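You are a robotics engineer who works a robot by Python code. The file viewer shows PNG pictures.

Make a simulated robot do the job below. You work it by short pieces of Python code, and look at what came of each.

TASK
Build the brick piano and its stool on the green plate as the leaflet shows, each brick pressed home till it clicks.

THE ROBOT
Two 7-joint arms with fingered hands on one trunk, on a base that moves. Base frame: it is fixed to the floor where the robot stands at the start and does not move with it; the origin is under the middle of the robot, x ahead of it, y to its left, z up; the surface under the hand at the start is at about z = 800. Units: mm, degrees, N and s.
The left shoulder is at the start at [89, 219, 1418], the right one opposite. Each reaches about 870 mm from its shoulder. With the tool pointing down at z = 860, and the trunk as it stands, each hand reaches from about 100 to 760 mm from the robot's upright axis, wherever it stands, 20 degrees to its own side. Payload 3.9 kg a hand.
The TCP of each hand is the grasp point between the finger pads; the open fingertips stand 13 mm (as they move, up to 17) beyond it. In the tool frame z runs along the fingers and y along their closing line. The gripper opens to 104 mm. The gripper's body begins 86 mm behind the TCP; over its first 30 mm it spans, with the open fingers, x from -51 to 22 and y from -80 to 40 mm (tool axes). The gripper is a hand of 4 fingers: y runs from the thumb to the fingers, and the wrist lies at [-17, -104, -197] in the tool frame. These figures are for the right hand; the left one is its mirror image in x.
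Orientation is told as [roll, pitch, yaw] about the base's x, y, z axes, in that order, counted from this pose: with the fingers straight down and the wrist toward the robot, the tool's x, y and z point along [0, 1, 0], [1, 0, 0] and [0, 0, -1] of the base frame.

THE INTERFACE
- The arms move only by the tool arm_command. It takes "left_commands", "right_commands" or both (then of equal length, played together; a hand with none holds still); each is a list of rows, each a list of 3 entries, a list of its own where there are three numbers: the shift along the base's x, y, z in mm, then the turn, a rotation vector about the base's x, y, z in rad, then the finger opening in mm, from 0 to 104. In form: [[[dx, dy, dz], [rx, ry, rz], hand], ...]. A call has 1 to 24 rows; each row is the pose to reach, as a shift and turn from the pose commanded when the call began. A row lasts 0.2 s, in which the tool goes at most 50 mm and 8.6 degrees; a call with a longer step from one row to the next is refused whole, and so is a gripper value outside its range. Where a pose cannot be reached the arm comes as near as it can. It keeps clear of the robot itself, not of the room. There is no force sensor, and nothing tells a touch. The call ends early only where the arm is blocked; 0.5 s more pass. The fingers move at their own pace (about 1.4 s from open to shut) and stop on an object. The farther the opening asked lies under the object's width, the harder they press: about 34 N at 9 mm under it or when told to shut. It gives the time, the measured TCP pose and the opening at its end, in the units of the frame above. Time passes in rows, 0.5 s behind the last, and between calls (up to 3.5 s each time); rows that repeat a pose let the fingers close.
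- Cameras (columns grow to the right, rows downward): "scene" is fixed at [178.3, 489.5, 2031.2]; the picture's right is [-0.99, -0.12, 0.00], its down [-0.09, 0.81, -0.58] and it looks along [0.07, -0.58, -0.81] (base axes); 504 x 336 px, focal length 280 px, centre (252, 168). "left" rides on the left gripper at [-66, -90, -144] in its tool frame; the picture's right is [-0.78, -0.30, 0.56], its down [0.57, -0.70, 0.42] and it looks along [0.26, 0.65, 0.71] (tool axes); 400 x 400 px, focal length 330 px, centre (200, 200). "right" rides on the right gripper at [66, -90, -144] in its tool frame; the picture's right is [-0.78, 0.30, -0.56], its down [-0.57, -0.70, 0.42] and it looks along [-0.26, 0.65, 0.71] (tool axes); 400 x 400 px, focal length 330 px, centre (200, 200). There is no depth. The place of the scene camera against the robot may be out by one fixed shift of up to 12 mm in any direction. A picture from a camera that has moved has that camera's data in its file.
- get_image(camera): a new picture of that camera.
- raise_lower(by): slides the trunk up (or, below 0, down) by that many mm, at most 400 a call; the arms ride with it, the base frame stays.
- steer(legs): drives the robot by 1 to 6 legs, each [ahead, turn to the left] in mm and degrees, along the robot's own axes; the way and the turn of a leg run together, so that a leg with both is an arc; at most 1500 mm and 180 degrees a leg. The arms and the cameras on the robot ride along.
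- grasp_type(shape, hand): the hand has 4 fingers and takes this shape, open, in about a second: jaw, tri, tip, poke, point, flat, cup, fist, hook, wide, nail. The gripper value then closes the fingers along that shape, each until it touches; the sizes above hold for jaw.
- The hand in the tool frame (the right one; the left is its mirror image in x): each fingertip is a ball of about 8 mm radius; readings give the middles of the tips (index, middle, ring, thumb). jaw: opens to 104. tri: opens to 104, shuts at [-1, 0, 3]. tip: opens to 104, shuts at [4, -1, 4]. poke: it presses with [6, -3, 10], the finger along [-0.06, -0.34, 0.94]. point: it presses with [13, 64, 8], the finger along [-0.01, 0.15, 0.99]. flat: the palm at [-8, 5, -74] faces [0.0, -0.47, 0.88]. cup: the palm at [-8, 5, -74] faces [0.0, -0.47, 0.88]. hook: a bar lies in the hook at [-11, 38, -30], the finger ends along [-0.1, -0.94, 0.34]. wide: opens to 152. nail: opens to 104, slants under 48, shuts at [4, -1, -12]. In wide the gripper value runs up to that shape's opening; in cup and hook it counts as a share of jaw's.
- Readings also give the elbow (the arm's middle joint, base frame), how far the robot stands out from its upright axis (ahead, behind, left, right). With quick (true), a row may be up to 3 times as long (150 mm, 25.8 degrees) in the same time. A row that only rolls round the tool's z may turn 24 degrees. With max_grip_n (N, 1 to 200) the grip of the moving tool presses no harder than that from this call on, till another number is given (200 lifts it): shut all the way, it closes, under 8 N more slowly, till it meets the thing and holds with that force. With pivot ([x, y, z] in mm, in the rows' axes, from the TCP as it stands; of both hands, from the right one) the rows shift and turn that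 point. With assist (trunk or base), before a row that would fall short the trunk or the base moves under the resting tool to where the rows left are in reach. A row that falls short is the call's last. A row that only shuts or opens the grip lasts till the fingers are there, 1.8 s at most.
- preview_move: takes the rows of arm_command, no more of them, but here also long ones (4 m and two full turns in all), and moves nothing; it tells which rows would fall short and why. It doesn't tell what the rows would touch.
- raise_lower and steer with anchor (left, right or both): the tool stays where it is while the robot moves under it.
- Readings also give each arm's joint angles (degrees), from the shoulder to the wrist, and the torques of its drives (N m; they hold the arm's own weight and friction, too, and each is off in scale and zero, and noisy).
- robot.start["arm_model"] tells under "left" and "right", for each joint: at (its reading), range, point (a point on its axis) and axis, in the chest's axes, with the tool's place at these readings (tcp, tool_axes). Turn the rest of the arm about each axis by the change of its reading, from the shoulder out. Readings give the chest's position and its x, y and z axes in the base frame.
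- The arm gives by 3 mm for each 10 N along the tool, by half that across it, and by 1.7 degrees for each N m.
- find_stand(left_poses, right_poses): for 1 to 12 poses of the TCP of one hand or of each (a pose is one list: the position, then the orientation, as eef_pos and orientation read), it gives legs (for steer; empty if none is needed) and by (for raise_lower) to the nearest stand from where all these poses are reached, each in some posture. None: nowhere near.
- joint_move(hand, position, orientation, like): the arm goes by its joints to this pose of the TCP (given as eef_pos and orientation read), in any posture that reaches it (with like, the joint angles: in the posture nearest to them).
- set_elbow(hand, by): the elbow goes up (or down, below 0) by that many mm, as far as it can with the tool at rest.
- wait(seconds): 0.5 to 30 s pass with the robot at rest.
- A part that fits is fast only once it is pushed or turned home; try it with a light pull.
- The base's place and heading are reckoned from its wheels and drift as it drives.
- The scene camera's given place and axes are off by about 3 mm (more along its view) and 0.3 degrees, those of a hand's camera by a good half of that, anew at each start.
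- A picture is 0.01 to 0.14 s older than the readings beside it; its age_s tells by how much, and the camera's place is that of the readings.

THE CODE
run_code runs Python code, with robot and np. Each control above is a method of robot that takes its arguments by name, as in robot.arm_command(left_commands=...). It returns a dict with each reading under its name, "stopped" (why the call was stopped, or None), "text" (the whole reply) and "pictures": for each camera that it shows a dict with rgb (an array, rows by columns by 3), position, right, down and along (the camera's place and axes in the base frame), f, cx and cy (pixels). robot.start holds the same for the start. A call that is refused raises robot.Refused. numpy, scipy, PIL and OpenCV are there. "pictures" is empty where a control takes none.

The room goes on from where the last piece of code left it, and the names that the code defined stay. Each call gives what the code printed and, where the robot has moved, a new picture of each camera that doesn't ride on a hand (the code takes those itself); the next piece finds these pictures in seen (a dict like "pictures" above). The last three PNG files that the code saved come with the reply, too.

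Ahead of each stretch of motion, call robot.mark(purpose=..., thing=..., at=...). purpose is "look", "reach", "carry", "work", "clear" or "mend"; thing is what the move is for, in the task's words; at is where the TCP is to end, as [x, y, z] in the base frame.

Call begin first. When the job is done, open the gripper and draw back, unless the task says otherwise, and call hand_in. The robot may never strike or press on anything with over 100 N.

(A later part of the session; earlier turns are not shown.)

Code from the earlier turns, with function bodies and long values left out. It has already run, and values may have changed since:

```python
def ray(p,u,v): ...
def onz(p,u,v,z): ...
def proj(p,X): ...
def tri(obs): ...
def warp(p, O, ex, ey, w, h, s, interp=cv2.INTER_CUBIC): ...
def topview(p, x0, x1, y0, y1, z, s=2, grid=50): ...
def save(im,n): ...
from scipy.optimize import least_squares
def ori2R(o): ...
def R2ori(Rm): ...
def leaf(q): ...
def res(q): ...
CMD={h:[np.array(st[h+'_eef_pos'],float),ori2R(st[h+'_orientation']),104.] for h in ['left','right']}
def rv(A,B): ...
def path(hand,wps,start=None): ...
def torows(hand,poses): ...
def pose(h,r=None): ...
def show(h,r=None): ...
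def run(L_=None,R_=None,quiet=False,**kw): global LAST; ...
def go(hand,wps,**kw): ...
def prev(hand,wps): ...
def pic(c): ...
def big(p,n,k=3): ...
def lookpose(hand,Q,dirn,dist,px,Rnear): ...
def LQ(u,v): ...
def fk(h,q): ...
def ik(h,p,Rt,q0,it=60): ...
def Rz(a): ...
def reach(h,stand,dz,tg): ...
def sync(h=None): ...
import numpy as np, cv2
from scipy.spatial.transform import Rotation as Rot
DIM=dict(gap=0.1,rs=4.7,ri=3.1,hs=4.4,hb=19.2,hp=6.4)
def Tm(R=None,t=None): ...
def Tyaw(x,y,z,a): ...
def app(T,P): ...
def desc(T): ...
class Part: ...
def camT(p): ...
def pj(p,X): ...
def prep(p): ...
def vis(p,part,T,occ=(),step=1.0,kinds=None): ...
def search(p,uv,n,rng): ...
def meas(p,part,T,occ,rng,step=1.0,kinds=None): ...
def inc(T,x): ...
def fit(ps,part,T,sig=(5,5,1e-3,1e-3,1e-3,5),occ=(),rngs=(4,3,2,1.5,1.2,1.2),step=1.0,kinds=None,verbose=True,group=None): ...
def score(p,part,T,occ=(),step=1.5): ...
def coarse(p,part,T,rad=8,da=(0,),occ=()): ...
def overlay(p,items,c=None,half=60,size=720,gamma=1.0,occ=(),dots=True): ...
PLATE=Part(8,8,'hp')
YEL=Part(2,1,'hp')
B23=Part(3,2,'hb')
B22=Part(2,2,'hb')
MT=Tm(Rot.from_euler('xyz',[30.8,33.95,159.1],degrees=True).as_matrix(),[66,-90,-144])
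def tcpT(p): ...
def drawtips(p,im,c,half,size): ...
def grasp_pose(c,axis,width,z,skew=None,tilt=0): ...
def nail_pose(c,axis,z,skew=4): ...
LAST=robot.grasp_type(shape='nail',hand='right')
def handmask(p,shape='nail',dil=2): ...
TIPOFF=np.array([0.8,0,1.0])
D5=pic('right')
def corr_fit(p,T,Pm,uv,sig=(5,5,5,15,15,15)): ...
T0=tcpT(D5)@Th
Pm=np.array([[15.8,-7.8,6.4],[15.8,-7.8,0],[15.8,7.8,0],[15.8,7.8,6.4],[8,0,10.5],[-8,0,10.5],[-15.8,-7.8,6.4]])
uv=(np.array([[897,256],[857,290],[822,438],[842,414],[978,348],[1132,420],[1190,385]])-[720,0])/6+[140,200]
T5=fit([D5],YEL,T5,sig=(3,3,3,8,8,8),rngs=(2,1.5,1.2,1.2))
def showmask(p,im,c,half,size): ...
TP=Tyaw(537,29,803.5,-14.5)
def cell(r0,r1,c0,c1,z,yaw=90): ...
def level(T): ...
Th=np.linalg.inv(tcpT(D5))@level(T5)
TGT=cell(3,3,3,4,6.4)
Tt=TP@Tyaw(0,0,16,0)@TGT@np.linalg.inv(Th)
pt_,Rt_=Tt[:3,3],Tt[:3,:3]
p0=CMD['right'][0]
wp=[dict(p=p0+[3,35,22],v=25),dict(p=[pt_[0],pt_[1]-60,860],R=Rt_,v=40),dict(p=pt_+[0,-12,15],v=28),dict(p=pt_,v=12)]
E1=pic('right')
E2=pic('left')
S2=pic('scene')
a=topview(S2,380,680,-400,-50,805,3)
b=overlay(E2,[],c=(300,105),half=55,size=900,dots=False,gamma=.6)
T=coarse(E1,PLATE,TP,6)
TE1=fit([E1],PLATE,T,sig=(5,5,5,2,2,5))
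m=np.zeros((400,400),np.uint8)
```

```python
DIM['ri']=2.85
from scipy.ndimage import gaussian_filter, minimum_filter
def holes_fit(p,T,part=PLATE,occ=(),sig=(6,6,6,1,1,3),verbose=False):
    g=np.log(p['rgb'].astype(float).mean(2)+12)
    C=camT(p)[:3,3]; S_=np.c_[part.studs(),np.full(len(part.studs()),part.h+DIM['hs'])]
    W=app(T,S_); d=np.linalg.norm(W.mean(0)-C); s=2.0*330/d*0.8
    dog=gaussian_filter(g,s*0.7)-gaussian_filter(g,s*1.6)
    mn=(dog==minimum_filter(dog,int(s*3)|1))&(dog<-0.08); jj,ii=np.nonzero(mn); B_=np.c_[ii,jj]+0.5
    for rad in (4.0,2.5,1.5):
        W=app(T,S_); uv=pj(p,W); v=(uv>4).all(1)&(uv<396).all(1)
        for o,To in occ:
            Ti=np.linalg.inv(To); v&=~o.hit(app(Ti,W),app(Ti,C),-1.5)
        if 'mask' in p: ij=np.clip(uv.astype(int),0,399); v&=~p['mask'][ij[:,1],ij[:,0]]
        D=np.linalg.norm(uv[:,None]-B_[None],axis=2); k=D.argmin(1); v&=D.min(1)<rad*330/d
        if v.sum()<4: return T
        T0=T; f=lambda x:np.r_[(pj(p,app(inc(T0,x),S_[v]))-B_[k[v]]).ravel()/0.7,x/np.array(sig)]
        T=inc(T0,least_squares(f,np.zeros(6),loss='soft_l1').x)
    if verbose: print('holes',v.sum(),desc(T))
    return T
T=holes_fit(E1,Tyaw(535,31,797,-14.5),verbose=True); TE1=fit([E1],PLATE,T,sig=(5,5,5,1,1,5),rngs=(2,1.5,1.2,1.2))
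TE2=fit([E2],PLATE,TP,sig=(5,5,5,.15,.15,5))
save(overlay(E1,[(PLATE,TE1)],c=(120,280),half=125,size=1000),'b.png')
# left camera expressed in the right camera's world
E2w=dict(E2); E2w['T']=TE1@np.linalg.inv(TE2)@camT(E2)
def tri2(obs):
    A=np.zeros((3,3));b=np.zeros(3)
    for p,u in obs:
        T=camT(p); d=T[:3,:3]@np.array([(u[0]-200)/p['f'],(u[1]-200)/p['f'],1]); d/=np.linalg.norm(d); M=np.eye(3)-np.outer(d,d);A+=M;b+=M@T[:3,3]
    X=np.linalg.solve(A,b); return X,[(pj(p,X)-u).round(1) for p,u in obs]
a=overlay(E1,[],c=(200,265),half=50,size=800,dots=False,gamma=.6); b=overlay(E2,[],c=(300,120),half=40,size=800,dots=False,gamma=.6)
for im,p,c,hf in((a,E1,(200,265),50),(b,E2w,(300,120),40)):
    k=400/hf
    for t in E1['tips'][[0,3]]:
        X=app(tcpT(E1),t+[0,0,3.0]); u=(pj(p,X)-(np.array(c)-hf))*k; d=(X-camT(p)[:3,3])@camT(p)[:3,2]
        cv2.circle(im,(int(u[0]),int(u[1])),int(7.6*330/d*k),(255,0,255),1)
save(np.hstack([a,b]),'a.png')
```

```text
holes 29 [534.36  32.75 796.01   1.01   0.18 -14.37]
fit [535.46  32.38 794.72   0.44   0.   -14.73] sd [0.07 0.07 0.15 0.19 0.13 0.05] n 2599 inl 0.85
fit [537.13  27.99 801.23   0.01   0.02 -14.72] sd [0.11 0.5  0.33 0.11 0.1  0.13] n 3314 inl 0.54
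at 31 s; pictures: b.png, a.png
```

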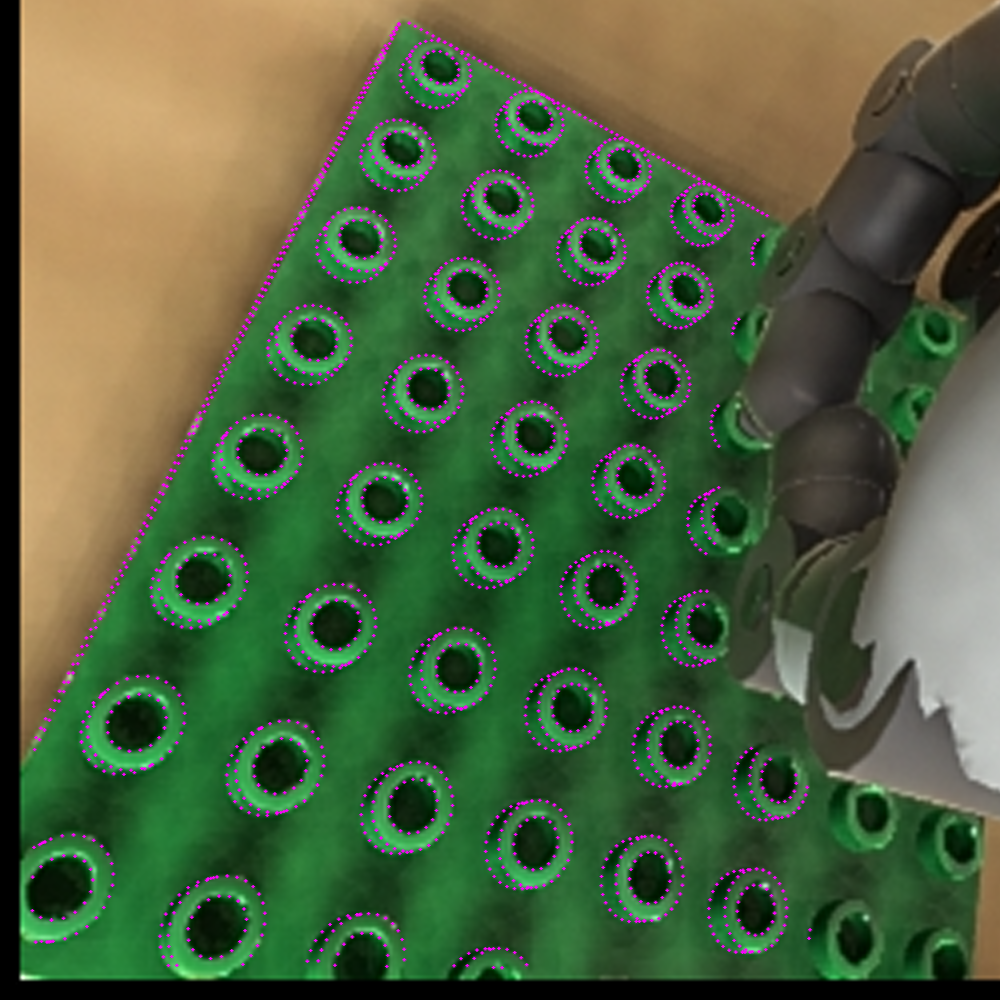

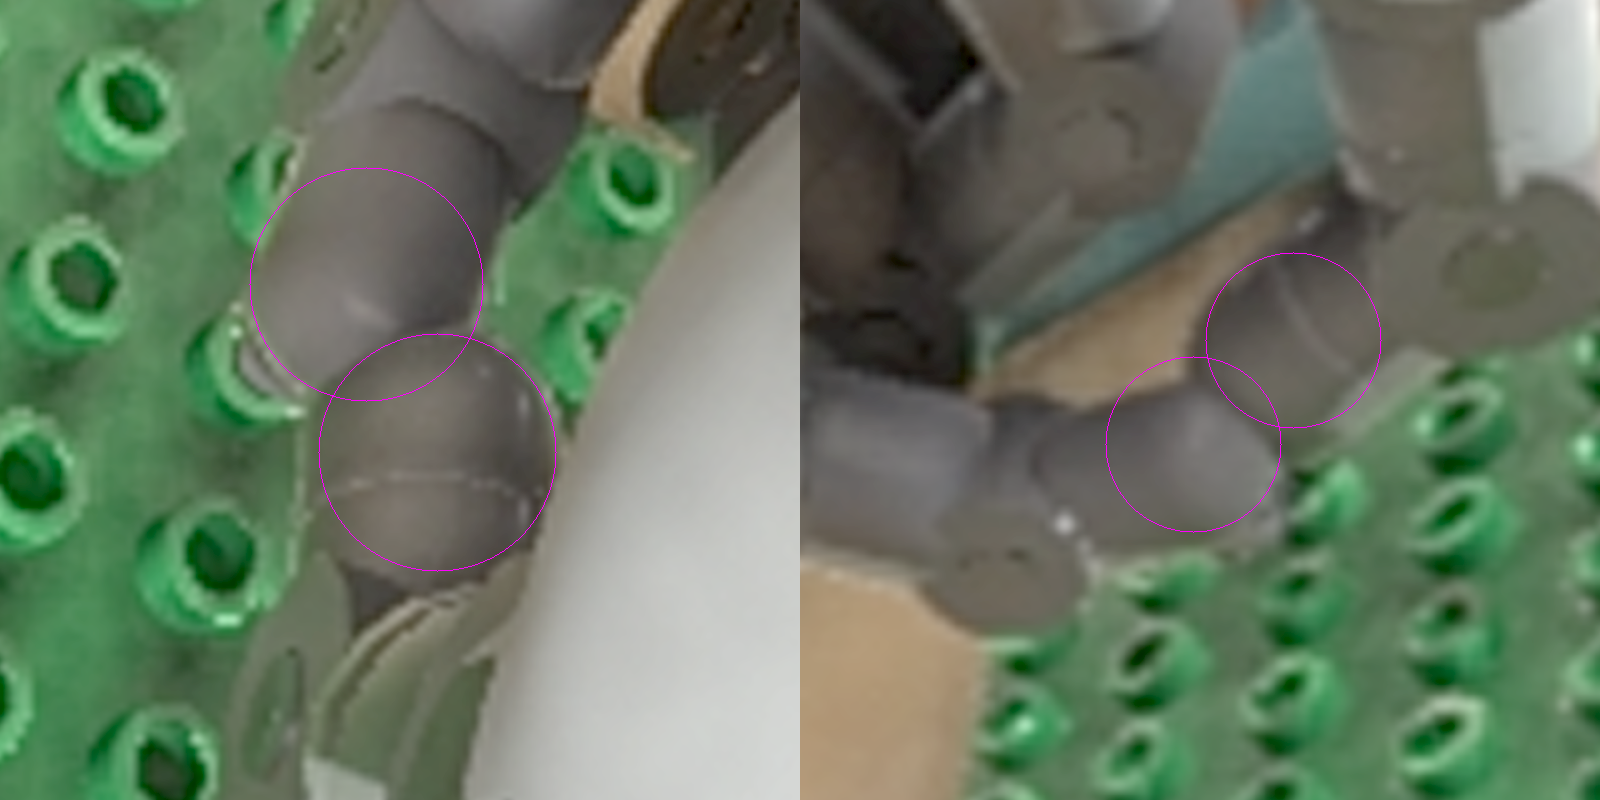

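```python
MT=Tm(MT[:3,:3],[66,-90,-147.0])   # calibrated: camera sits 3 mm farther back
def fixcam(p):
    M=np.stack([p['right'],p['down'],p['along']],1); U,_,V=np.linalg.svd(M); T=Tm(U@V,p['position'])
    p['T']=T@np.linalg.inv(Tm(MT[:3,:3],[66,-90,-144.]))@MT; return p
E1.pop('T',None); fixcam(E1)
TE1=fit([E1],PLATE,inc(TE1,np.array([0,0,3,0,0,0.])),sig=(5,5,5,1,1,5),rngs=(2,1.5,1.2,1.2))
E2w['T']=TE1@np.linalg.inv(TE2)@camT(E2)
Tt=tcpT(E1)
def warpT(p,O,ex,ey,w,h,s):
    ii,jj=np.meshgrid((np.arange(int(w*s))+.5)/s,(np.arange(int(h*s))+.5)/s)
    uv=pj(p,np.asarray(O,float)+ii[...,None]*np.asarray(ex,float)+jj[...,None]*np.asarray(ey,float))-0.5
    return cv2.remap(p['rgb'],uv[...,0].astype(np.float32),uv[...,1].astype(np.float32),cv2.INTER_CUBIC)
s=11
im=warpT(E2w,app(Tt,[5,65,-70]),-Tt[:3,1],Tt[:3,2],130,85,s); im=(255*(im/255.)**.6).astype(np.uint8)
for y in range(-60,61,10):
    cv2.putText(im,str(y),(int((65-y)*s)-10,15),0,.5,(255,0,255),1)
    for z in range(-60,11,10): cv2.drawMarker(im,(int((65-y)*s),int((z+70)*s)),(255,0,255),0,7,1); cv2.putText(im,str(z),(0,int((z+70)*s)),0,.5,(255,0,255),1)
save(im,'a.png'); print(app(np.linalg.inv(Tt),camT(E2w)[:3,3]))
```

```text
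fit [535.45  32.35 797.72   0.4   -0.01 -14.73] sd [0.07 0.07 0.15 0.19 0.13 0.05] n 2600 inl 0.85
[ 236.85617003 -142.19172172 -151.12573339]
at 31 s; pictures: a.png
```

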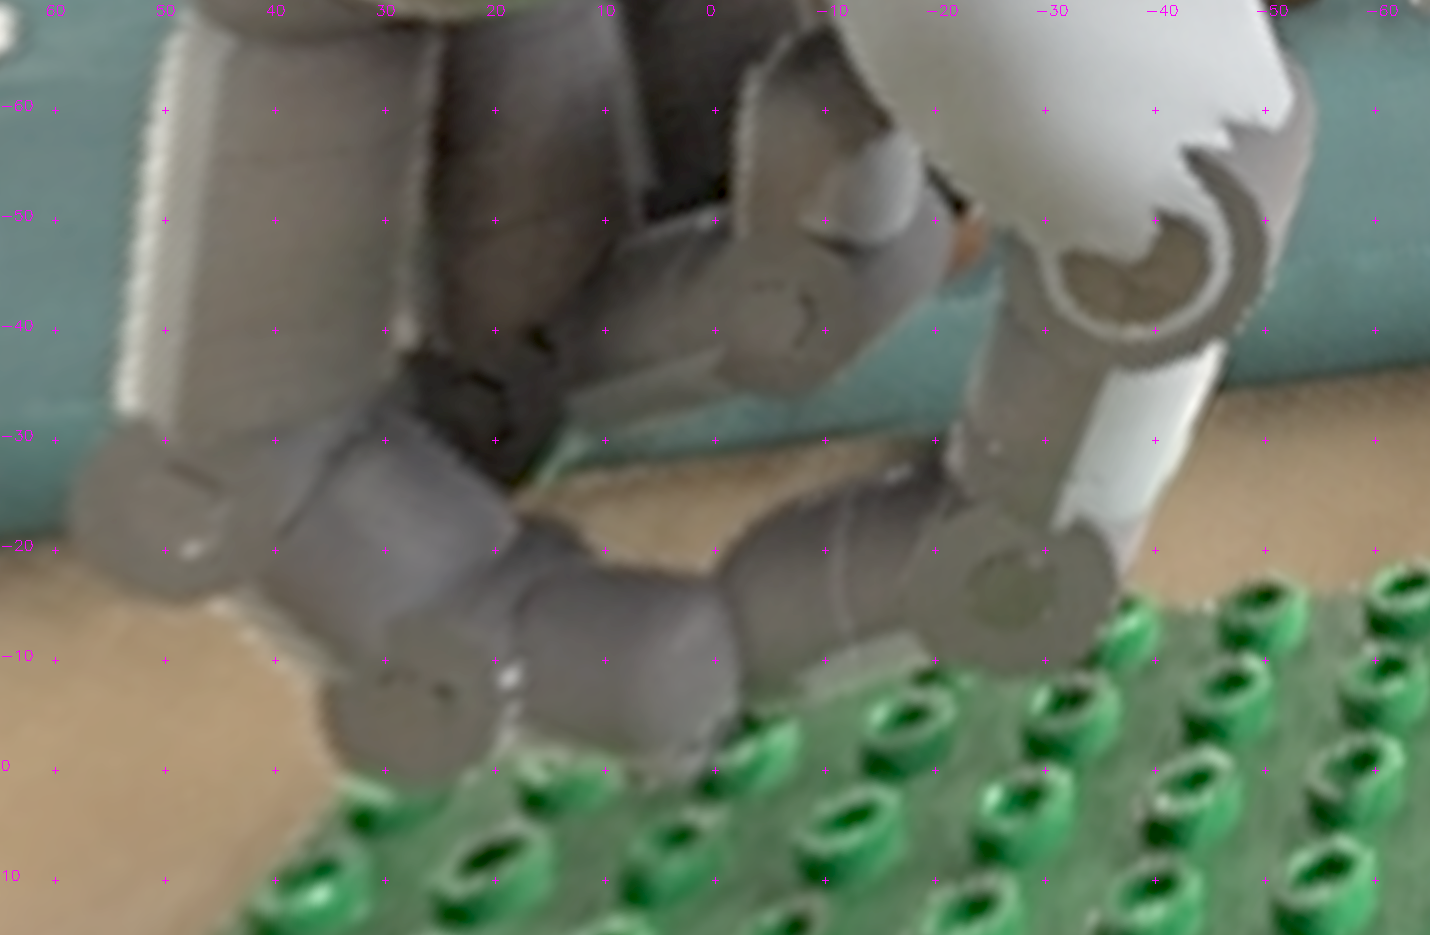

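```python
pg,Rg=nail_pose([556,-199],0,875)
robot.mark(purpose='mend',thing='yellow 1x2 plate',at=[float(x) for x in pg])
p0=CMD['right'][0]
go('right',[dict(p=p0+[0,-30,28],v=30,w=44,wnow=True),dict(p=pg,R=Rg,v=40)])
F1=fixcam(pic('right')); big(F1,'a.png')
c=pj(F1,[556,-200,810]); save(overlay(F1,[],c=c,half=45,size=900,dots=False,gamma=.7),'b.png')
```

```text
right t 32.9 pos [ 557.6 -202.2  860.8] ori [0.1, -0.1, -3.9] w 44.4 | err [ 0.9  1.5 -2. ] [ 0.1 -0.1  0.1] stop None
at 33 s; pictures: scene, a.png, b.png
```

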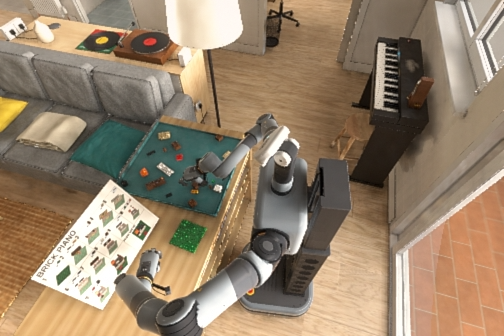

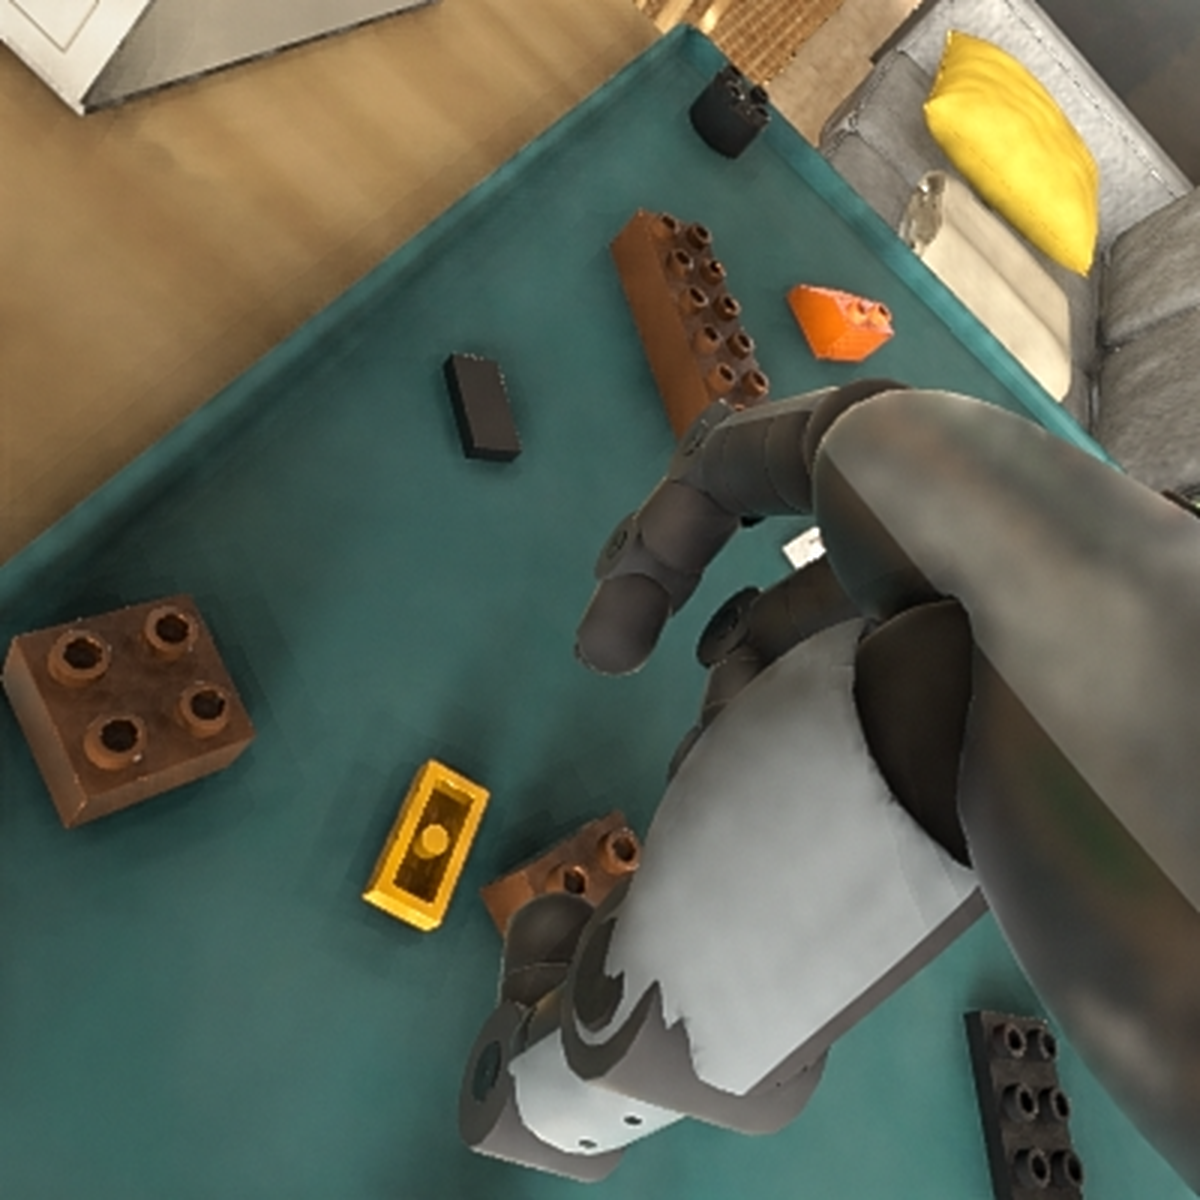

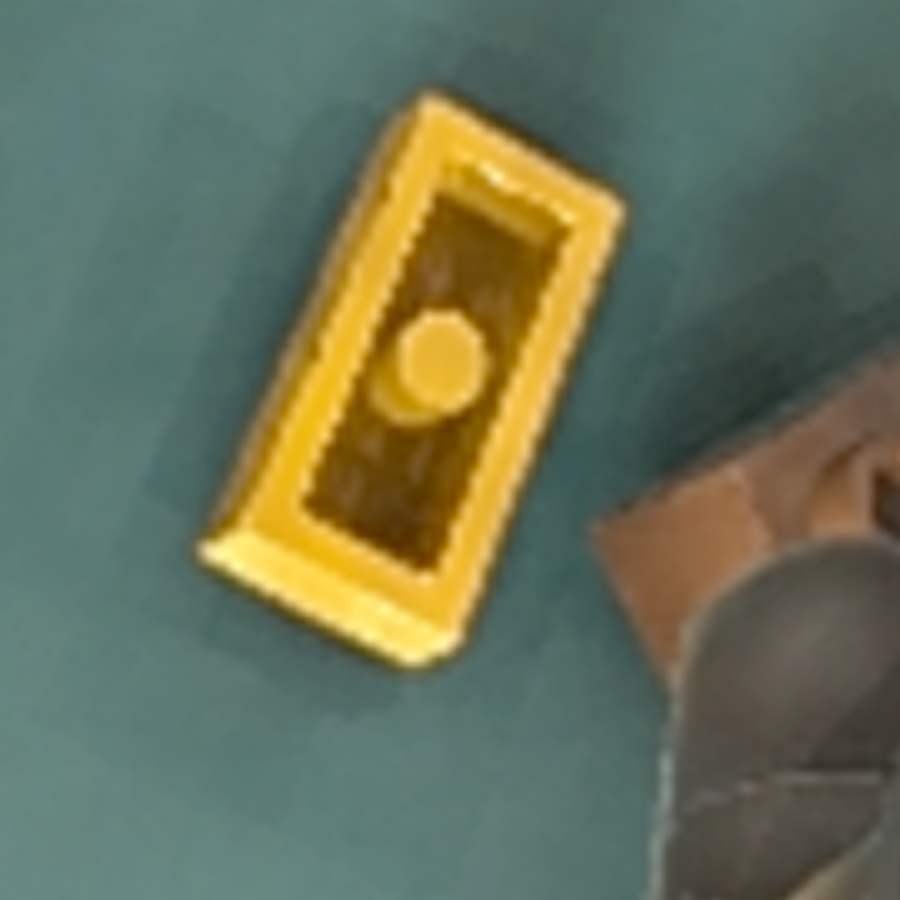

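```python
FLOOR=806.0
T12=Part(2,1,'hp',studs=False); T13=Part(3,1,'hp',studs=False); B26=Part(6,2,'hb')
handmask(F1)
X=onz(dict(F1,position=camT(F1)[:3,3]),430/3,840/3,816); print(X)
T=coarse(F1,T12,Tyaw(X[0],X[1],FLOOR+4.1,-2),4,(-4,-2,0,2,4)); Tu=fit([F1],T12,T,sig=(5,5,1,.1,.1,5))
X=onz(dict(F1,position=camT(F1)[:3,3]),145/3,685/3,829); 
T=coarse(F1,B22,Tyaw(X[0],X[1],FLOOR,45),4,range(-20,21,4)); Tb=fit([F1],B22,T,sig=(5,5,5,.1,.1,5))
T=coarse(F1,B23,Tyaw(556,-240,FLOOR,55),5,(-4,0,4)); Tc=fit([F1],B23,T,sig=(5,5,.1,.1,.1,5))
save(overlay(F1,[(T12,Tu),(B22,Tb),(B23,Tc)],c=(110,260),half=110,size=900,gamma=.7),'a.png')
# hand-over poses
chest=np.array(LAST['chest position'])
def frameR(z,y):
    z=np.array(z,float);z/=np.linalg.norm(z);y=np.array(y,float);y-=z*(y@z);y/=np.linalg.norm(y);return np.stack([np.cross(y,z),y,z],1)
for H in ([560,0,1010],[540,-30,1050]):
  for azd,eld in ((90,0),(90,25),(70,20),(110,20),(90,45)):
    a,e=np.radians([azd,eld]); zr=np.array([np.cos(a)*np.cos(e),np.sin(a)*np.cos(e),np.sin(e)]); yr=np.array([np.sin(a),-np.cos(a),0])
    Rr=frameR(zr,yr); Rl=frameR(-zr,np.cross(yr,zr))
    q,er=ik('right',H-chest,Rr,LAST['right_joint angles'],150); ql,el_=ik('left',H-chest,Rl,LAST['left_joint angles'],150)
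    print(H,azd,eld,'R',q.round(),round(er),(fk('right',q)[2][3][0]+chest).round(),'L',ql.round(),round(el_),(fk('left',ql)[2][3][0]+chest).round(),R2ori(Rl).round())
```

```text
[ 557.75125105 -194.26696404  816.        ]
fit [ 558.37 -195.2   810.06   -0.      0.     -1.14] sd [0.4  0.29 0.84 0.1  0.1  0.65] n 144 inl 0.89
fit [ 553.72 -129.43  805.39    0.01    0.     51.79] sd [0.28 0.07 0.63 0.1  0.1  0.32] n 478 inl 0.85
fit [ 555.11 -240.78  806.     -0.     -0.     52.63] sd [0.23 0.19 0.1  0.1  0.1  0.56] n 222 inl 0.82
solution.py:74: UserWarning: Gimbal lock detected. Setting third angle to zero since it is not possible to uniquely determine all angles.
[560, 0, 1010] 90 0 R [ -6.  37. -28. 136.  53. -20.  69.] 0 [ 167. -388.  931.] L [  68.   55.  -98.   85. -128.  -83. -145.] 0 [ 415.  395. 1135.] [-90. -90.   0.]
[560, 0, 1010] 90 25 R [ 11.  54. -53. 127.  67.  27.  76.] 0 [ 240. -439.  988.] L [  84.   67. -105.   99. -136.  -61. -137.] 0 [ 398.  419. 1217.] [  0. -65. -90.]
[560, 0, 1010] 70 20 R [-21.  13. -37. 127.  13.   3.  88.] 0 [  79. -265.  896.] L [  83.   53. -104.   79. -144.  -83. -125.] 0 [ 439.  367. 1194.] [   0.  -70. -110.]
[560, 0, 1010] 110 20 R [  2.  29. -16. 116. 125. -42.  20.] 0 [ 206. -356.  914.] L [  72.   72. -101.  110. -117.  -53. -164.] 0 [ 367.  449. 1189.] [  0. -70. -70.]
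[560, 0, 1010] 90 45 R [ 13.  43. -60. 116.  57.  46.  90.] 0 [ 250. -398.  951.] L [ 102.   69. -114.  106. -146.  -45. -124.] 0 [ 386.  410. 1284.] [  0. -45. -90.]
[540, -30, 1050] 90 0 R [-13. -19.  -4. 140.  58. -76.  36.] 14 [ 140. -127.  897.] L [  72.   57.  -98.   95. -124.  -77. -149.] 0 [ 416.  398. 1157.] [-90. -90.   0.]
[540, -30, 1050] 90 25 R [  3.  59. -43. 136.  67.  23.  78.] 0 [ 203. -460. 1005.] L [  89.   68. -105.  106. -132.  -55. -139.] 0 [ 394.  418. 1240.] [  0. -65. -90.]
[540, -30, 1050] 70 20 R [-25.  17. -35. 135.   1.   0. 101.] 0 [  61. -284.  906.] L [  88.   55. -104.   88. -141.  -77. -125.] 0 [ 435.  370. 1220.] [   0.  -70. -110.]
[540, -30, 1050] 110 20 R [ -3.  33. -10. 125. 125. -43.  27.] 0 [ 183. -375.  923.] L [  73.   74.  -95.  118. -112.  -46. -168.] 0 [ 362.  452. 1196.] [  0. -70. -70.]
[540, -30, 1050] 90 45 R [  7.  49. -54. 127.  57.  42.  90.] 0 [ 218. -426.  967.] L [ 108.   70. -113.  112. -143.  -39. -121.] 0 [ 378.  406. 1307.] [  0. -45. -90.]
at 33 s; pictures: a.png
```

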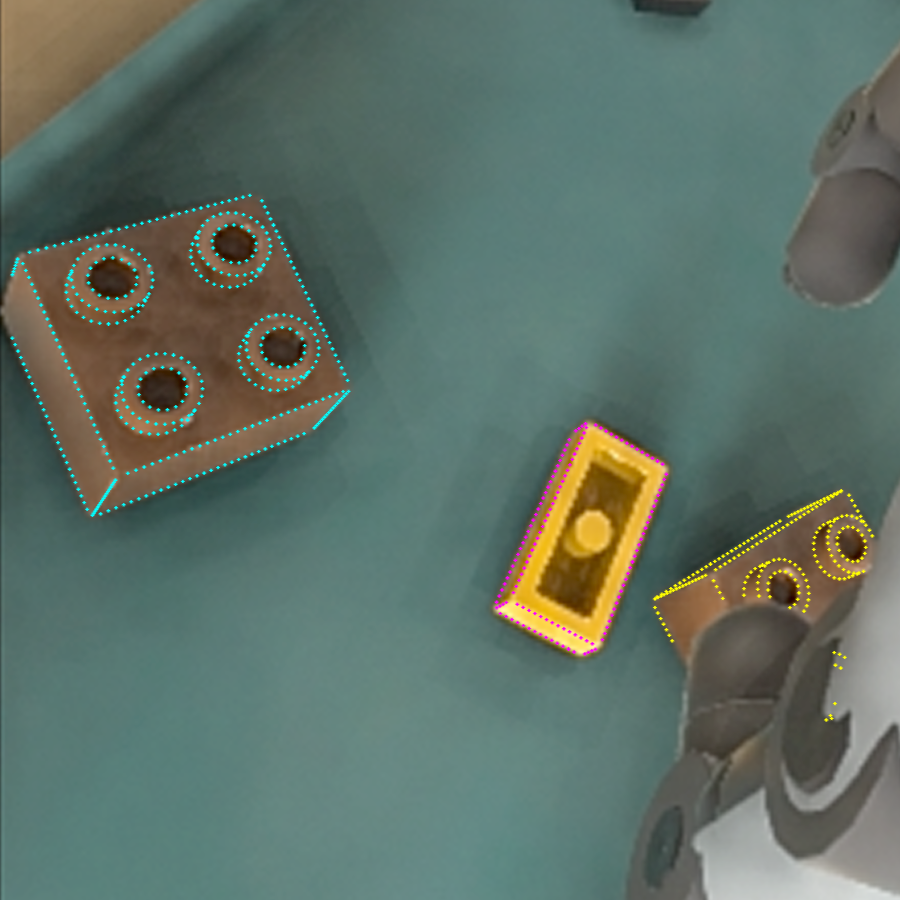

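```python
pg,Rg=grasp_pose(Tu[:2,3],-1.1,32,FLOOR+8.3)
robot.mark(purpose='mend',thing='yellow 1x2 plate',at=[float(x) for x in pg])
LAST=robot.grasp_type(shape='tip',hand='right'); CMD['right'][2]=98
go('right',[dict(p=pg+[0,0,24],R=Rg,w=44,wnow=True,n=4),dict(p=pg,v=8)])
print(LAST['right_fingertips'],LAST['right_joint torques'],LAST['chest position'])
F2=fixcam(pic('right')); handmask(F2,'tip'); print(desc(tcpT(F2)),CMD['right'][0])
T=coarse(F2,T12,Tu,4); T=fit([F2],T12,T,sig=(5,5,1.5,.1,.1,5)); print(desc(np.linalg.inv(tcpT(F2))@T))
TIPOFF=np.zeros(3)
save(drawtips(F2,overlay(F2,[(T12,T)],c=(190,270),half=80,size=900,gamma=.6),(190,270),80,900),'a.png')
```

```text
right t 35.7 pos [ 559.2 -199.6  821. ] ori [0.4, 0.0, -10.8] w 40.4 | err [1.  0.3 3.4] [ 0.4 -0.1 -0.2] stop None
[[8.9, 27.2, 3.5], [-11.0, -3.4, -46.7], [-29.7, -6.7, -54.1], [0.3, -29.9, 2.2]] [3.55, 5.64, 2.57, 3.48, -0.17, 0.01, -0.29] [96.9, 1.3, 1169.8]
[ 559.92 -198.26  820.08  179.96   -0.33   79.22] [ 558.21629832 -199.85398526  817.6       ]
fit [ 559.29 -194.05  810.2     0.      0.     -0.89] sd [0.45 0.46 0.91 0.1  0.1  0.67] n 136 inl 0.89
[  3.96  -1.41   9.9  179.68  -0.09  80.11]
at 36 s; pictures: scene, a.png
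```

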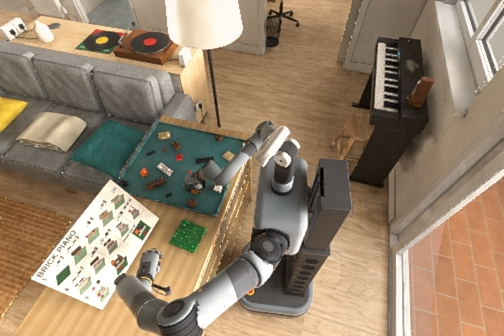

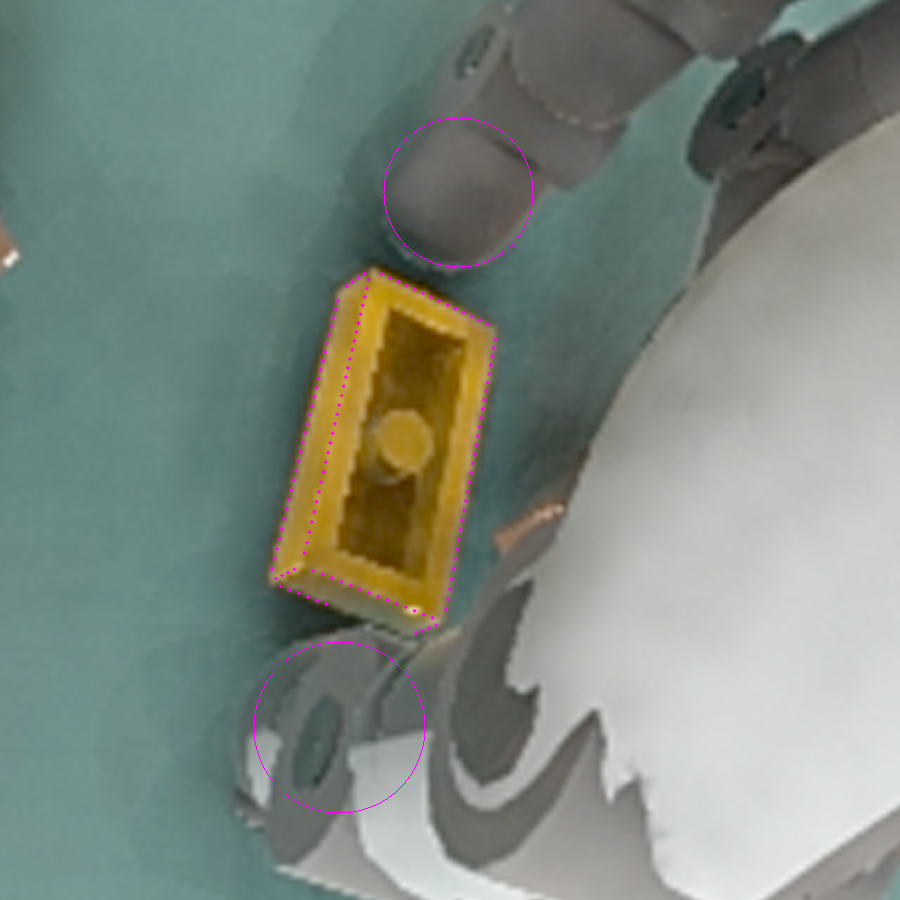

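```python
go('right',[dict(p=CMD['right'][0]+[-0.5,0,1.5],w=0,wnow=True),dict(w=0),dict(n=3)],max_grip_n=6)
print(LAST['right_fingertips'],LAST['right_joint torques'])
F3=fixcam(pic('right')); handmask(F3,'tip',1)
T3=coarse(F3,T12,T,3,(-3,0,3)); T3=fit([F3],T12,T3,sig=(5,5,.3,2,2,5)); Th=np.linalg.inv(tcpT(F3))@T3; print(desc(Th))
a=overlay(F3,[(T12,T3)],c=(185,275),half=55,size=720,gamma=.6)
if LAST['right_width']<33:
    go('right',[dict(p=CMD['right'][0]+[0,0,24],v=8)])
    print(LAST['right_fingertips'],LAST['right_joint torques'])
    F4=fixcam(pic('right')); handmask(F4,'tip',1)
    a=np.hstack([a,overlay(F4,[(T12,tcpT(F4)@Th)],c=(185,275),half=55,size=720,gamma=.6)])
save(a,'a.png')
```

```text
right t 37.2 pos [ 558.3 -199.7  820.4] ori [0.3, -0.4, -10.7] w 17.5 | err [0.6 0.2 1.3] [ 0.2 -0.4 -0.1] stop None
[[8.5, 13.6, 4.9], [-11.0, -4.5, -48.8], [-30.2, -7.0, -57.3], [-1.2, -21.6, 3.8]] [4.23, 5.7, 3.04, 3.8, -0.31, -0.19, -0.22]
fit [ 557.68 -196.27  810.2     0.67    0.29    5.4 ] sd [4.98 0.54 0.3  1.47 1.94 1.51] n 69 inl 0.94
[   1.91   -1.93   10.62 -179.54   -0.66   73.91]
right t 38.3 pos [ 557.9 -196.8  843. ] ori [0.1, 0.1, -10.7] w 16.4 | err [ 0.2  3.1 -0.1] [ 0.1  0.1 -0.1] stop None
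[[8.5, 13.6, 4.9], [-10.6, -2.9, -57.0], [-29.9, -5.5, -63.6], [-1.2, -21.6, 3.8]] [7.43, 5.45, 5.66, 5.19, -1.27, 0.06, -0.09]
at 38 s; pictures: scene, a.png
```

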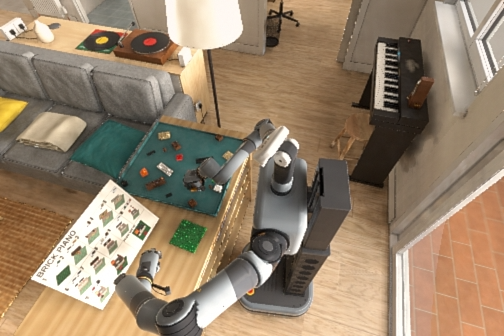

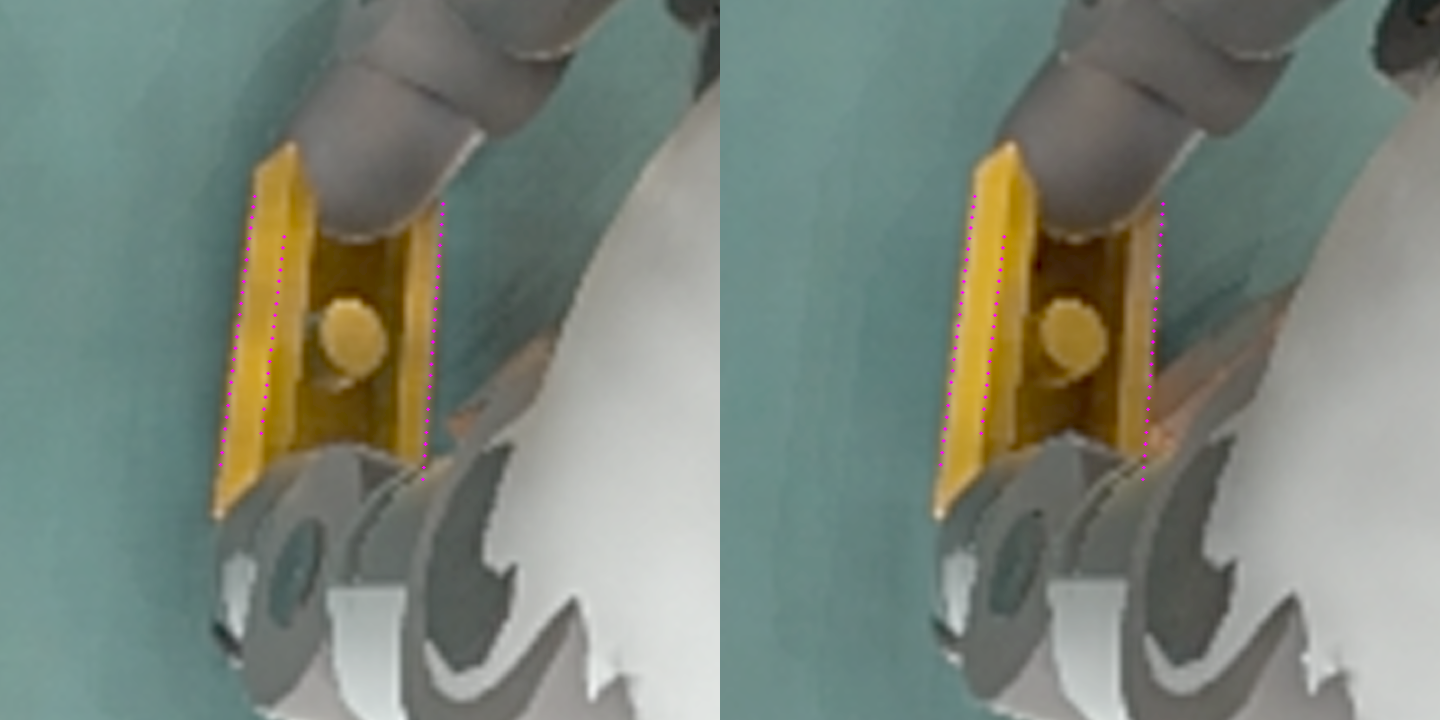

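```python
F5=fixcam(pic('right')); F6=pic('left')
F6['T']=camT(E2w)
c=pj(F6,[558,-195,835]); print(c)
a=overlay(F5,[],c=(185,265),half=45,size=900,gamma=.6,dots=False); a=drawtips(F5,a,(185,265),45,900)
b=overlay(F6,[],c=c,half=35,size=900,gamma=.6,dots=False)
save(np.hstack([a,b]),'a.png')
```

```text
[273.17922332  57.35552003]
at 38 s; pictures: a.png
```

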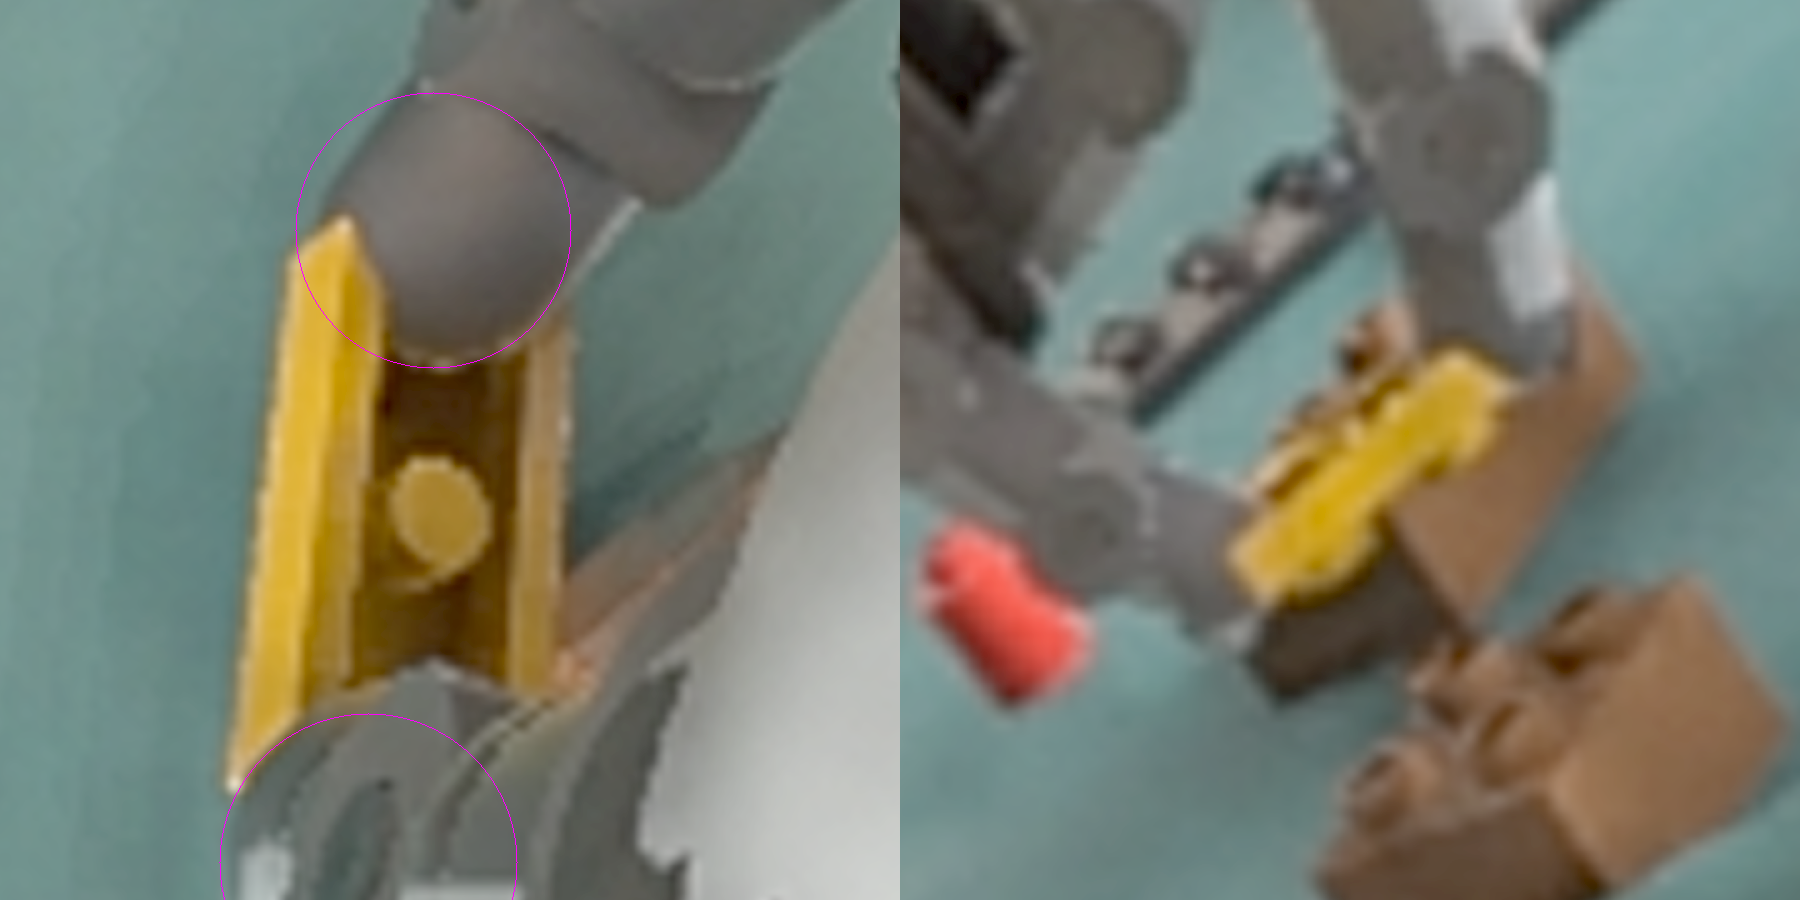

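```python
go('right',[dict(n=3)],max_grip_n=2)
print(LAST['right_fingertips'],LAST['right_joint torques'])
F7=fixcam(pic('right')); F8=pic('left'); F8['T']=camT(E2w)
a=overlay(F7,[],c=(185,265),half=45,size=700,gamma=.6,dots=False); a=drawtips(F7,a,(185,265),45,700)
b=overlay(F8,[],c=c,half=35,size=700,gamma=.6,dots=False)
save(np.hstack([a,b]),'a.png')
```

```text
right t 39.2 pos [ 558.  -196.8  843.1] ori [0.1, 0.1, -10.7] w 16.1 | err [0.3 3.1 0. ] [ 0.1  0.1 -0.1] stop None
[[8.3, 14.8, 4.5], [-10.8, -4.4, -52.4], [-29.9, -6.5, -60.3], [-1.2, -20.8, 3.5]] [6.66, 5.75, 5.94, 5.34, -1.32, 0.12, -0.07]
at 39 s; pictures: scene, a.png
```

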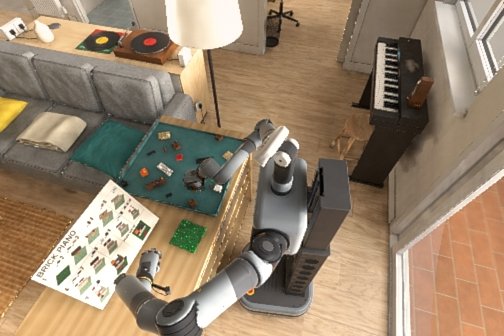

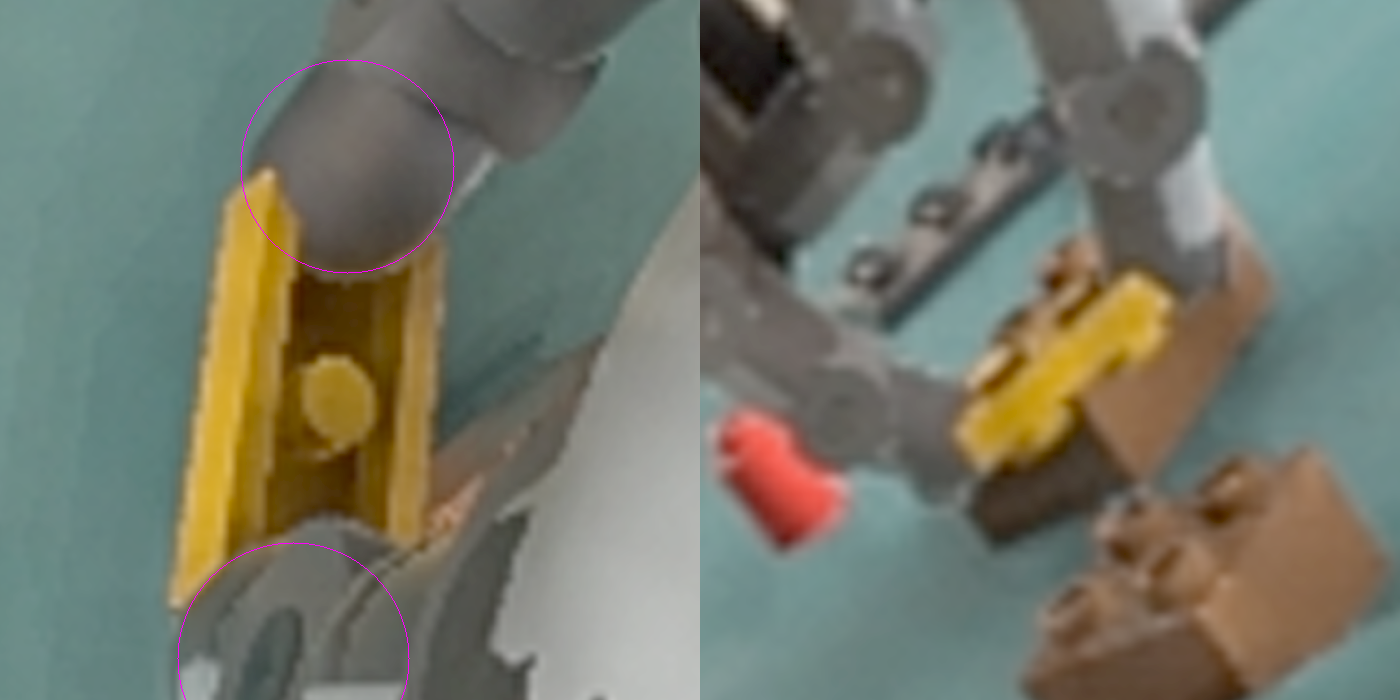

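```python
FLIP=Tm(Rot.from_euler('x',180,degrees=True).as_matrix(),[0,0,6.4])
handmask(F7,'tip',0)
mk=F7['mask'].copy(); F7['mask'][:,:176]=False
T7=fit([F7],T12,tcpT(F7)@Th,sig=(1.5,1.5,1,3,3,3),rngs=(2,1.5,1.2,1.2))
ThR=np.linalg.inv(tcpT(F7))@T7@FLIP     # upright yellow model in the right tool frame
print(desc(ThR))
H=np.array([560,0,1030.]); e=np.radians(20)
zr=np.array([0,np.cos(e),np.sin(e)]); xr=np.array([1.,0,0])
TH=Tm(np.stack([xr,np.cross(zr,xr),zr],1),H)
TR=TH@np.linalg.inv(ThR); print(TR[:3,3],R2ori(TR[:3,:3]))
def left_grip(Tpart,back=0,hball=7.0,skew=13):
    # tip line along the part's -y (up), tool z into the studs
    zt=-Tpart[:3,2]; u=-Tpart[:3,1]; Rm=frameR(zt,u); Rm=Rm@Rot.from_euler('z',-skew,degrees=True).as_matrix()
    mid=np.array([-4,-1.5,4.0])
    return app(Tpart,[0,0,hball+back])-Rm@mid,Rm
pL,RL=left_grip(TH,45); print(pL,R2ori(RL),RL@np.array([-7.5,31,0])/32, TH[:3,1])
p0,Ra,_=CMD['right']; r=rv(Ra,TR[:3,:3])
wr=[dict(p=p0+[0,10,70],R=Rot.from_rotvec(r*.12).as_matrix()@Ra,v=25),dict(p=p0*.35+TR[:3,3]*.65+[0,-10,25],R=Rot.from_rotvec(r*.6).as_matrix()@Ra),dict(p=TR[:3,3],R=TR[:3,:3])]
wl=[dict(p=pL+[10,70,-20],R=RL,w=36,wnow=True),dict(p=pL,v=20)]
print(prev('right',wr)); print(prev('left',wl))
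```

```text
fit [ 555.5  -194.1   831.47    1.59    0.67    4.42] sd [0.61 0.46 0.84 1.5  2.15 1.15] n 106 inl 0.96
[ 2.08 -2.01  4.37  1.2  -0.59 74.81]
[ 561.34870082   -3.33048804 1026.19326332] [109.4416837   14.54810409   4.44586695]
[ 564.23490684   52.43065665 1049.68100118] [-31.71805292 -66.29227045 -55.98012127] [-0.01044665 -0.34087229  0.93653892] [ 0.          0.34202014 -0.93969262]
every row is in reach
right fingertips at the last pose, as now bent (base frame): [[578.0, 0.0, 1031.0], [554.0, -49.0, 1000.0], [547.0, -51.0, 981.0], [541.0, -1.0, 1031.0]]
every row is in reach
left fingertips at the last pose, as now bent (base frame): [[560.0, 45.0, 1060.0], [579.0, 46.0, 1056.0], [598.0, 50.0, 1053.0], [562.0, 55.0, 1036.0]]
at 39 s; pictures: scene
```

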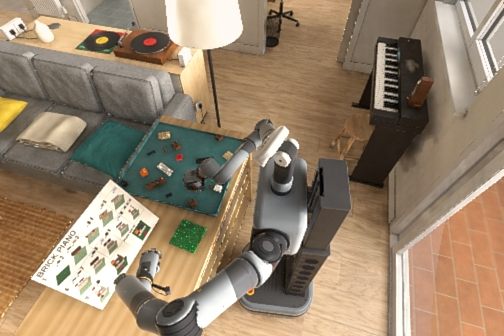

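```python
robot.mark(purpose='mend',thing='yellow 1x2 plate',at=[float(x) for x in TR[:3,3]])
LAST=robot.grasp_type(shape='tip',hand='left'); CMD['left'][2]=98
rp=path('right',wr); wl[0]['n']=len(rp)-3; lp=path('left',wl)
run(lp,rp,max_grip_n=5)
print(LAST['left_fingertips'],LAST['right_fingertips'])
G1=fixcam(pic('right')); G2=pic('left'); big(G1,'a.png'); big(G2,'b.png')
```

```text
left t 44.7 pos [ 566.2   52.7 1049. ] ori [-31.9, -66.0, -55.7] w 36.5 | err [ 2.   0.3 -0.7] [0.2 0.2 0.1] stop None
right t 44.7 pos [ 561.1   -2.  1026.9] ori [109.4, 14.8, 3.9] w 0.0 | err [-0.2  1.3  0.7] [-0.1  0.2 -0.5] stop None
[[-9.1, 25.5, 4.2], [11.2, -4.0, -45.9], [29.7, -7.1, -54.6], [-0.9, -26.8, 2.7]] [[7.5, 3.0, 4.3], [-11.5, -1.3, -55.1], [-30.2, -4.9, -62.3], [-0.8, -6.3, 3.3]]
at 45 s; pictures: scene, a.png, b.png
```

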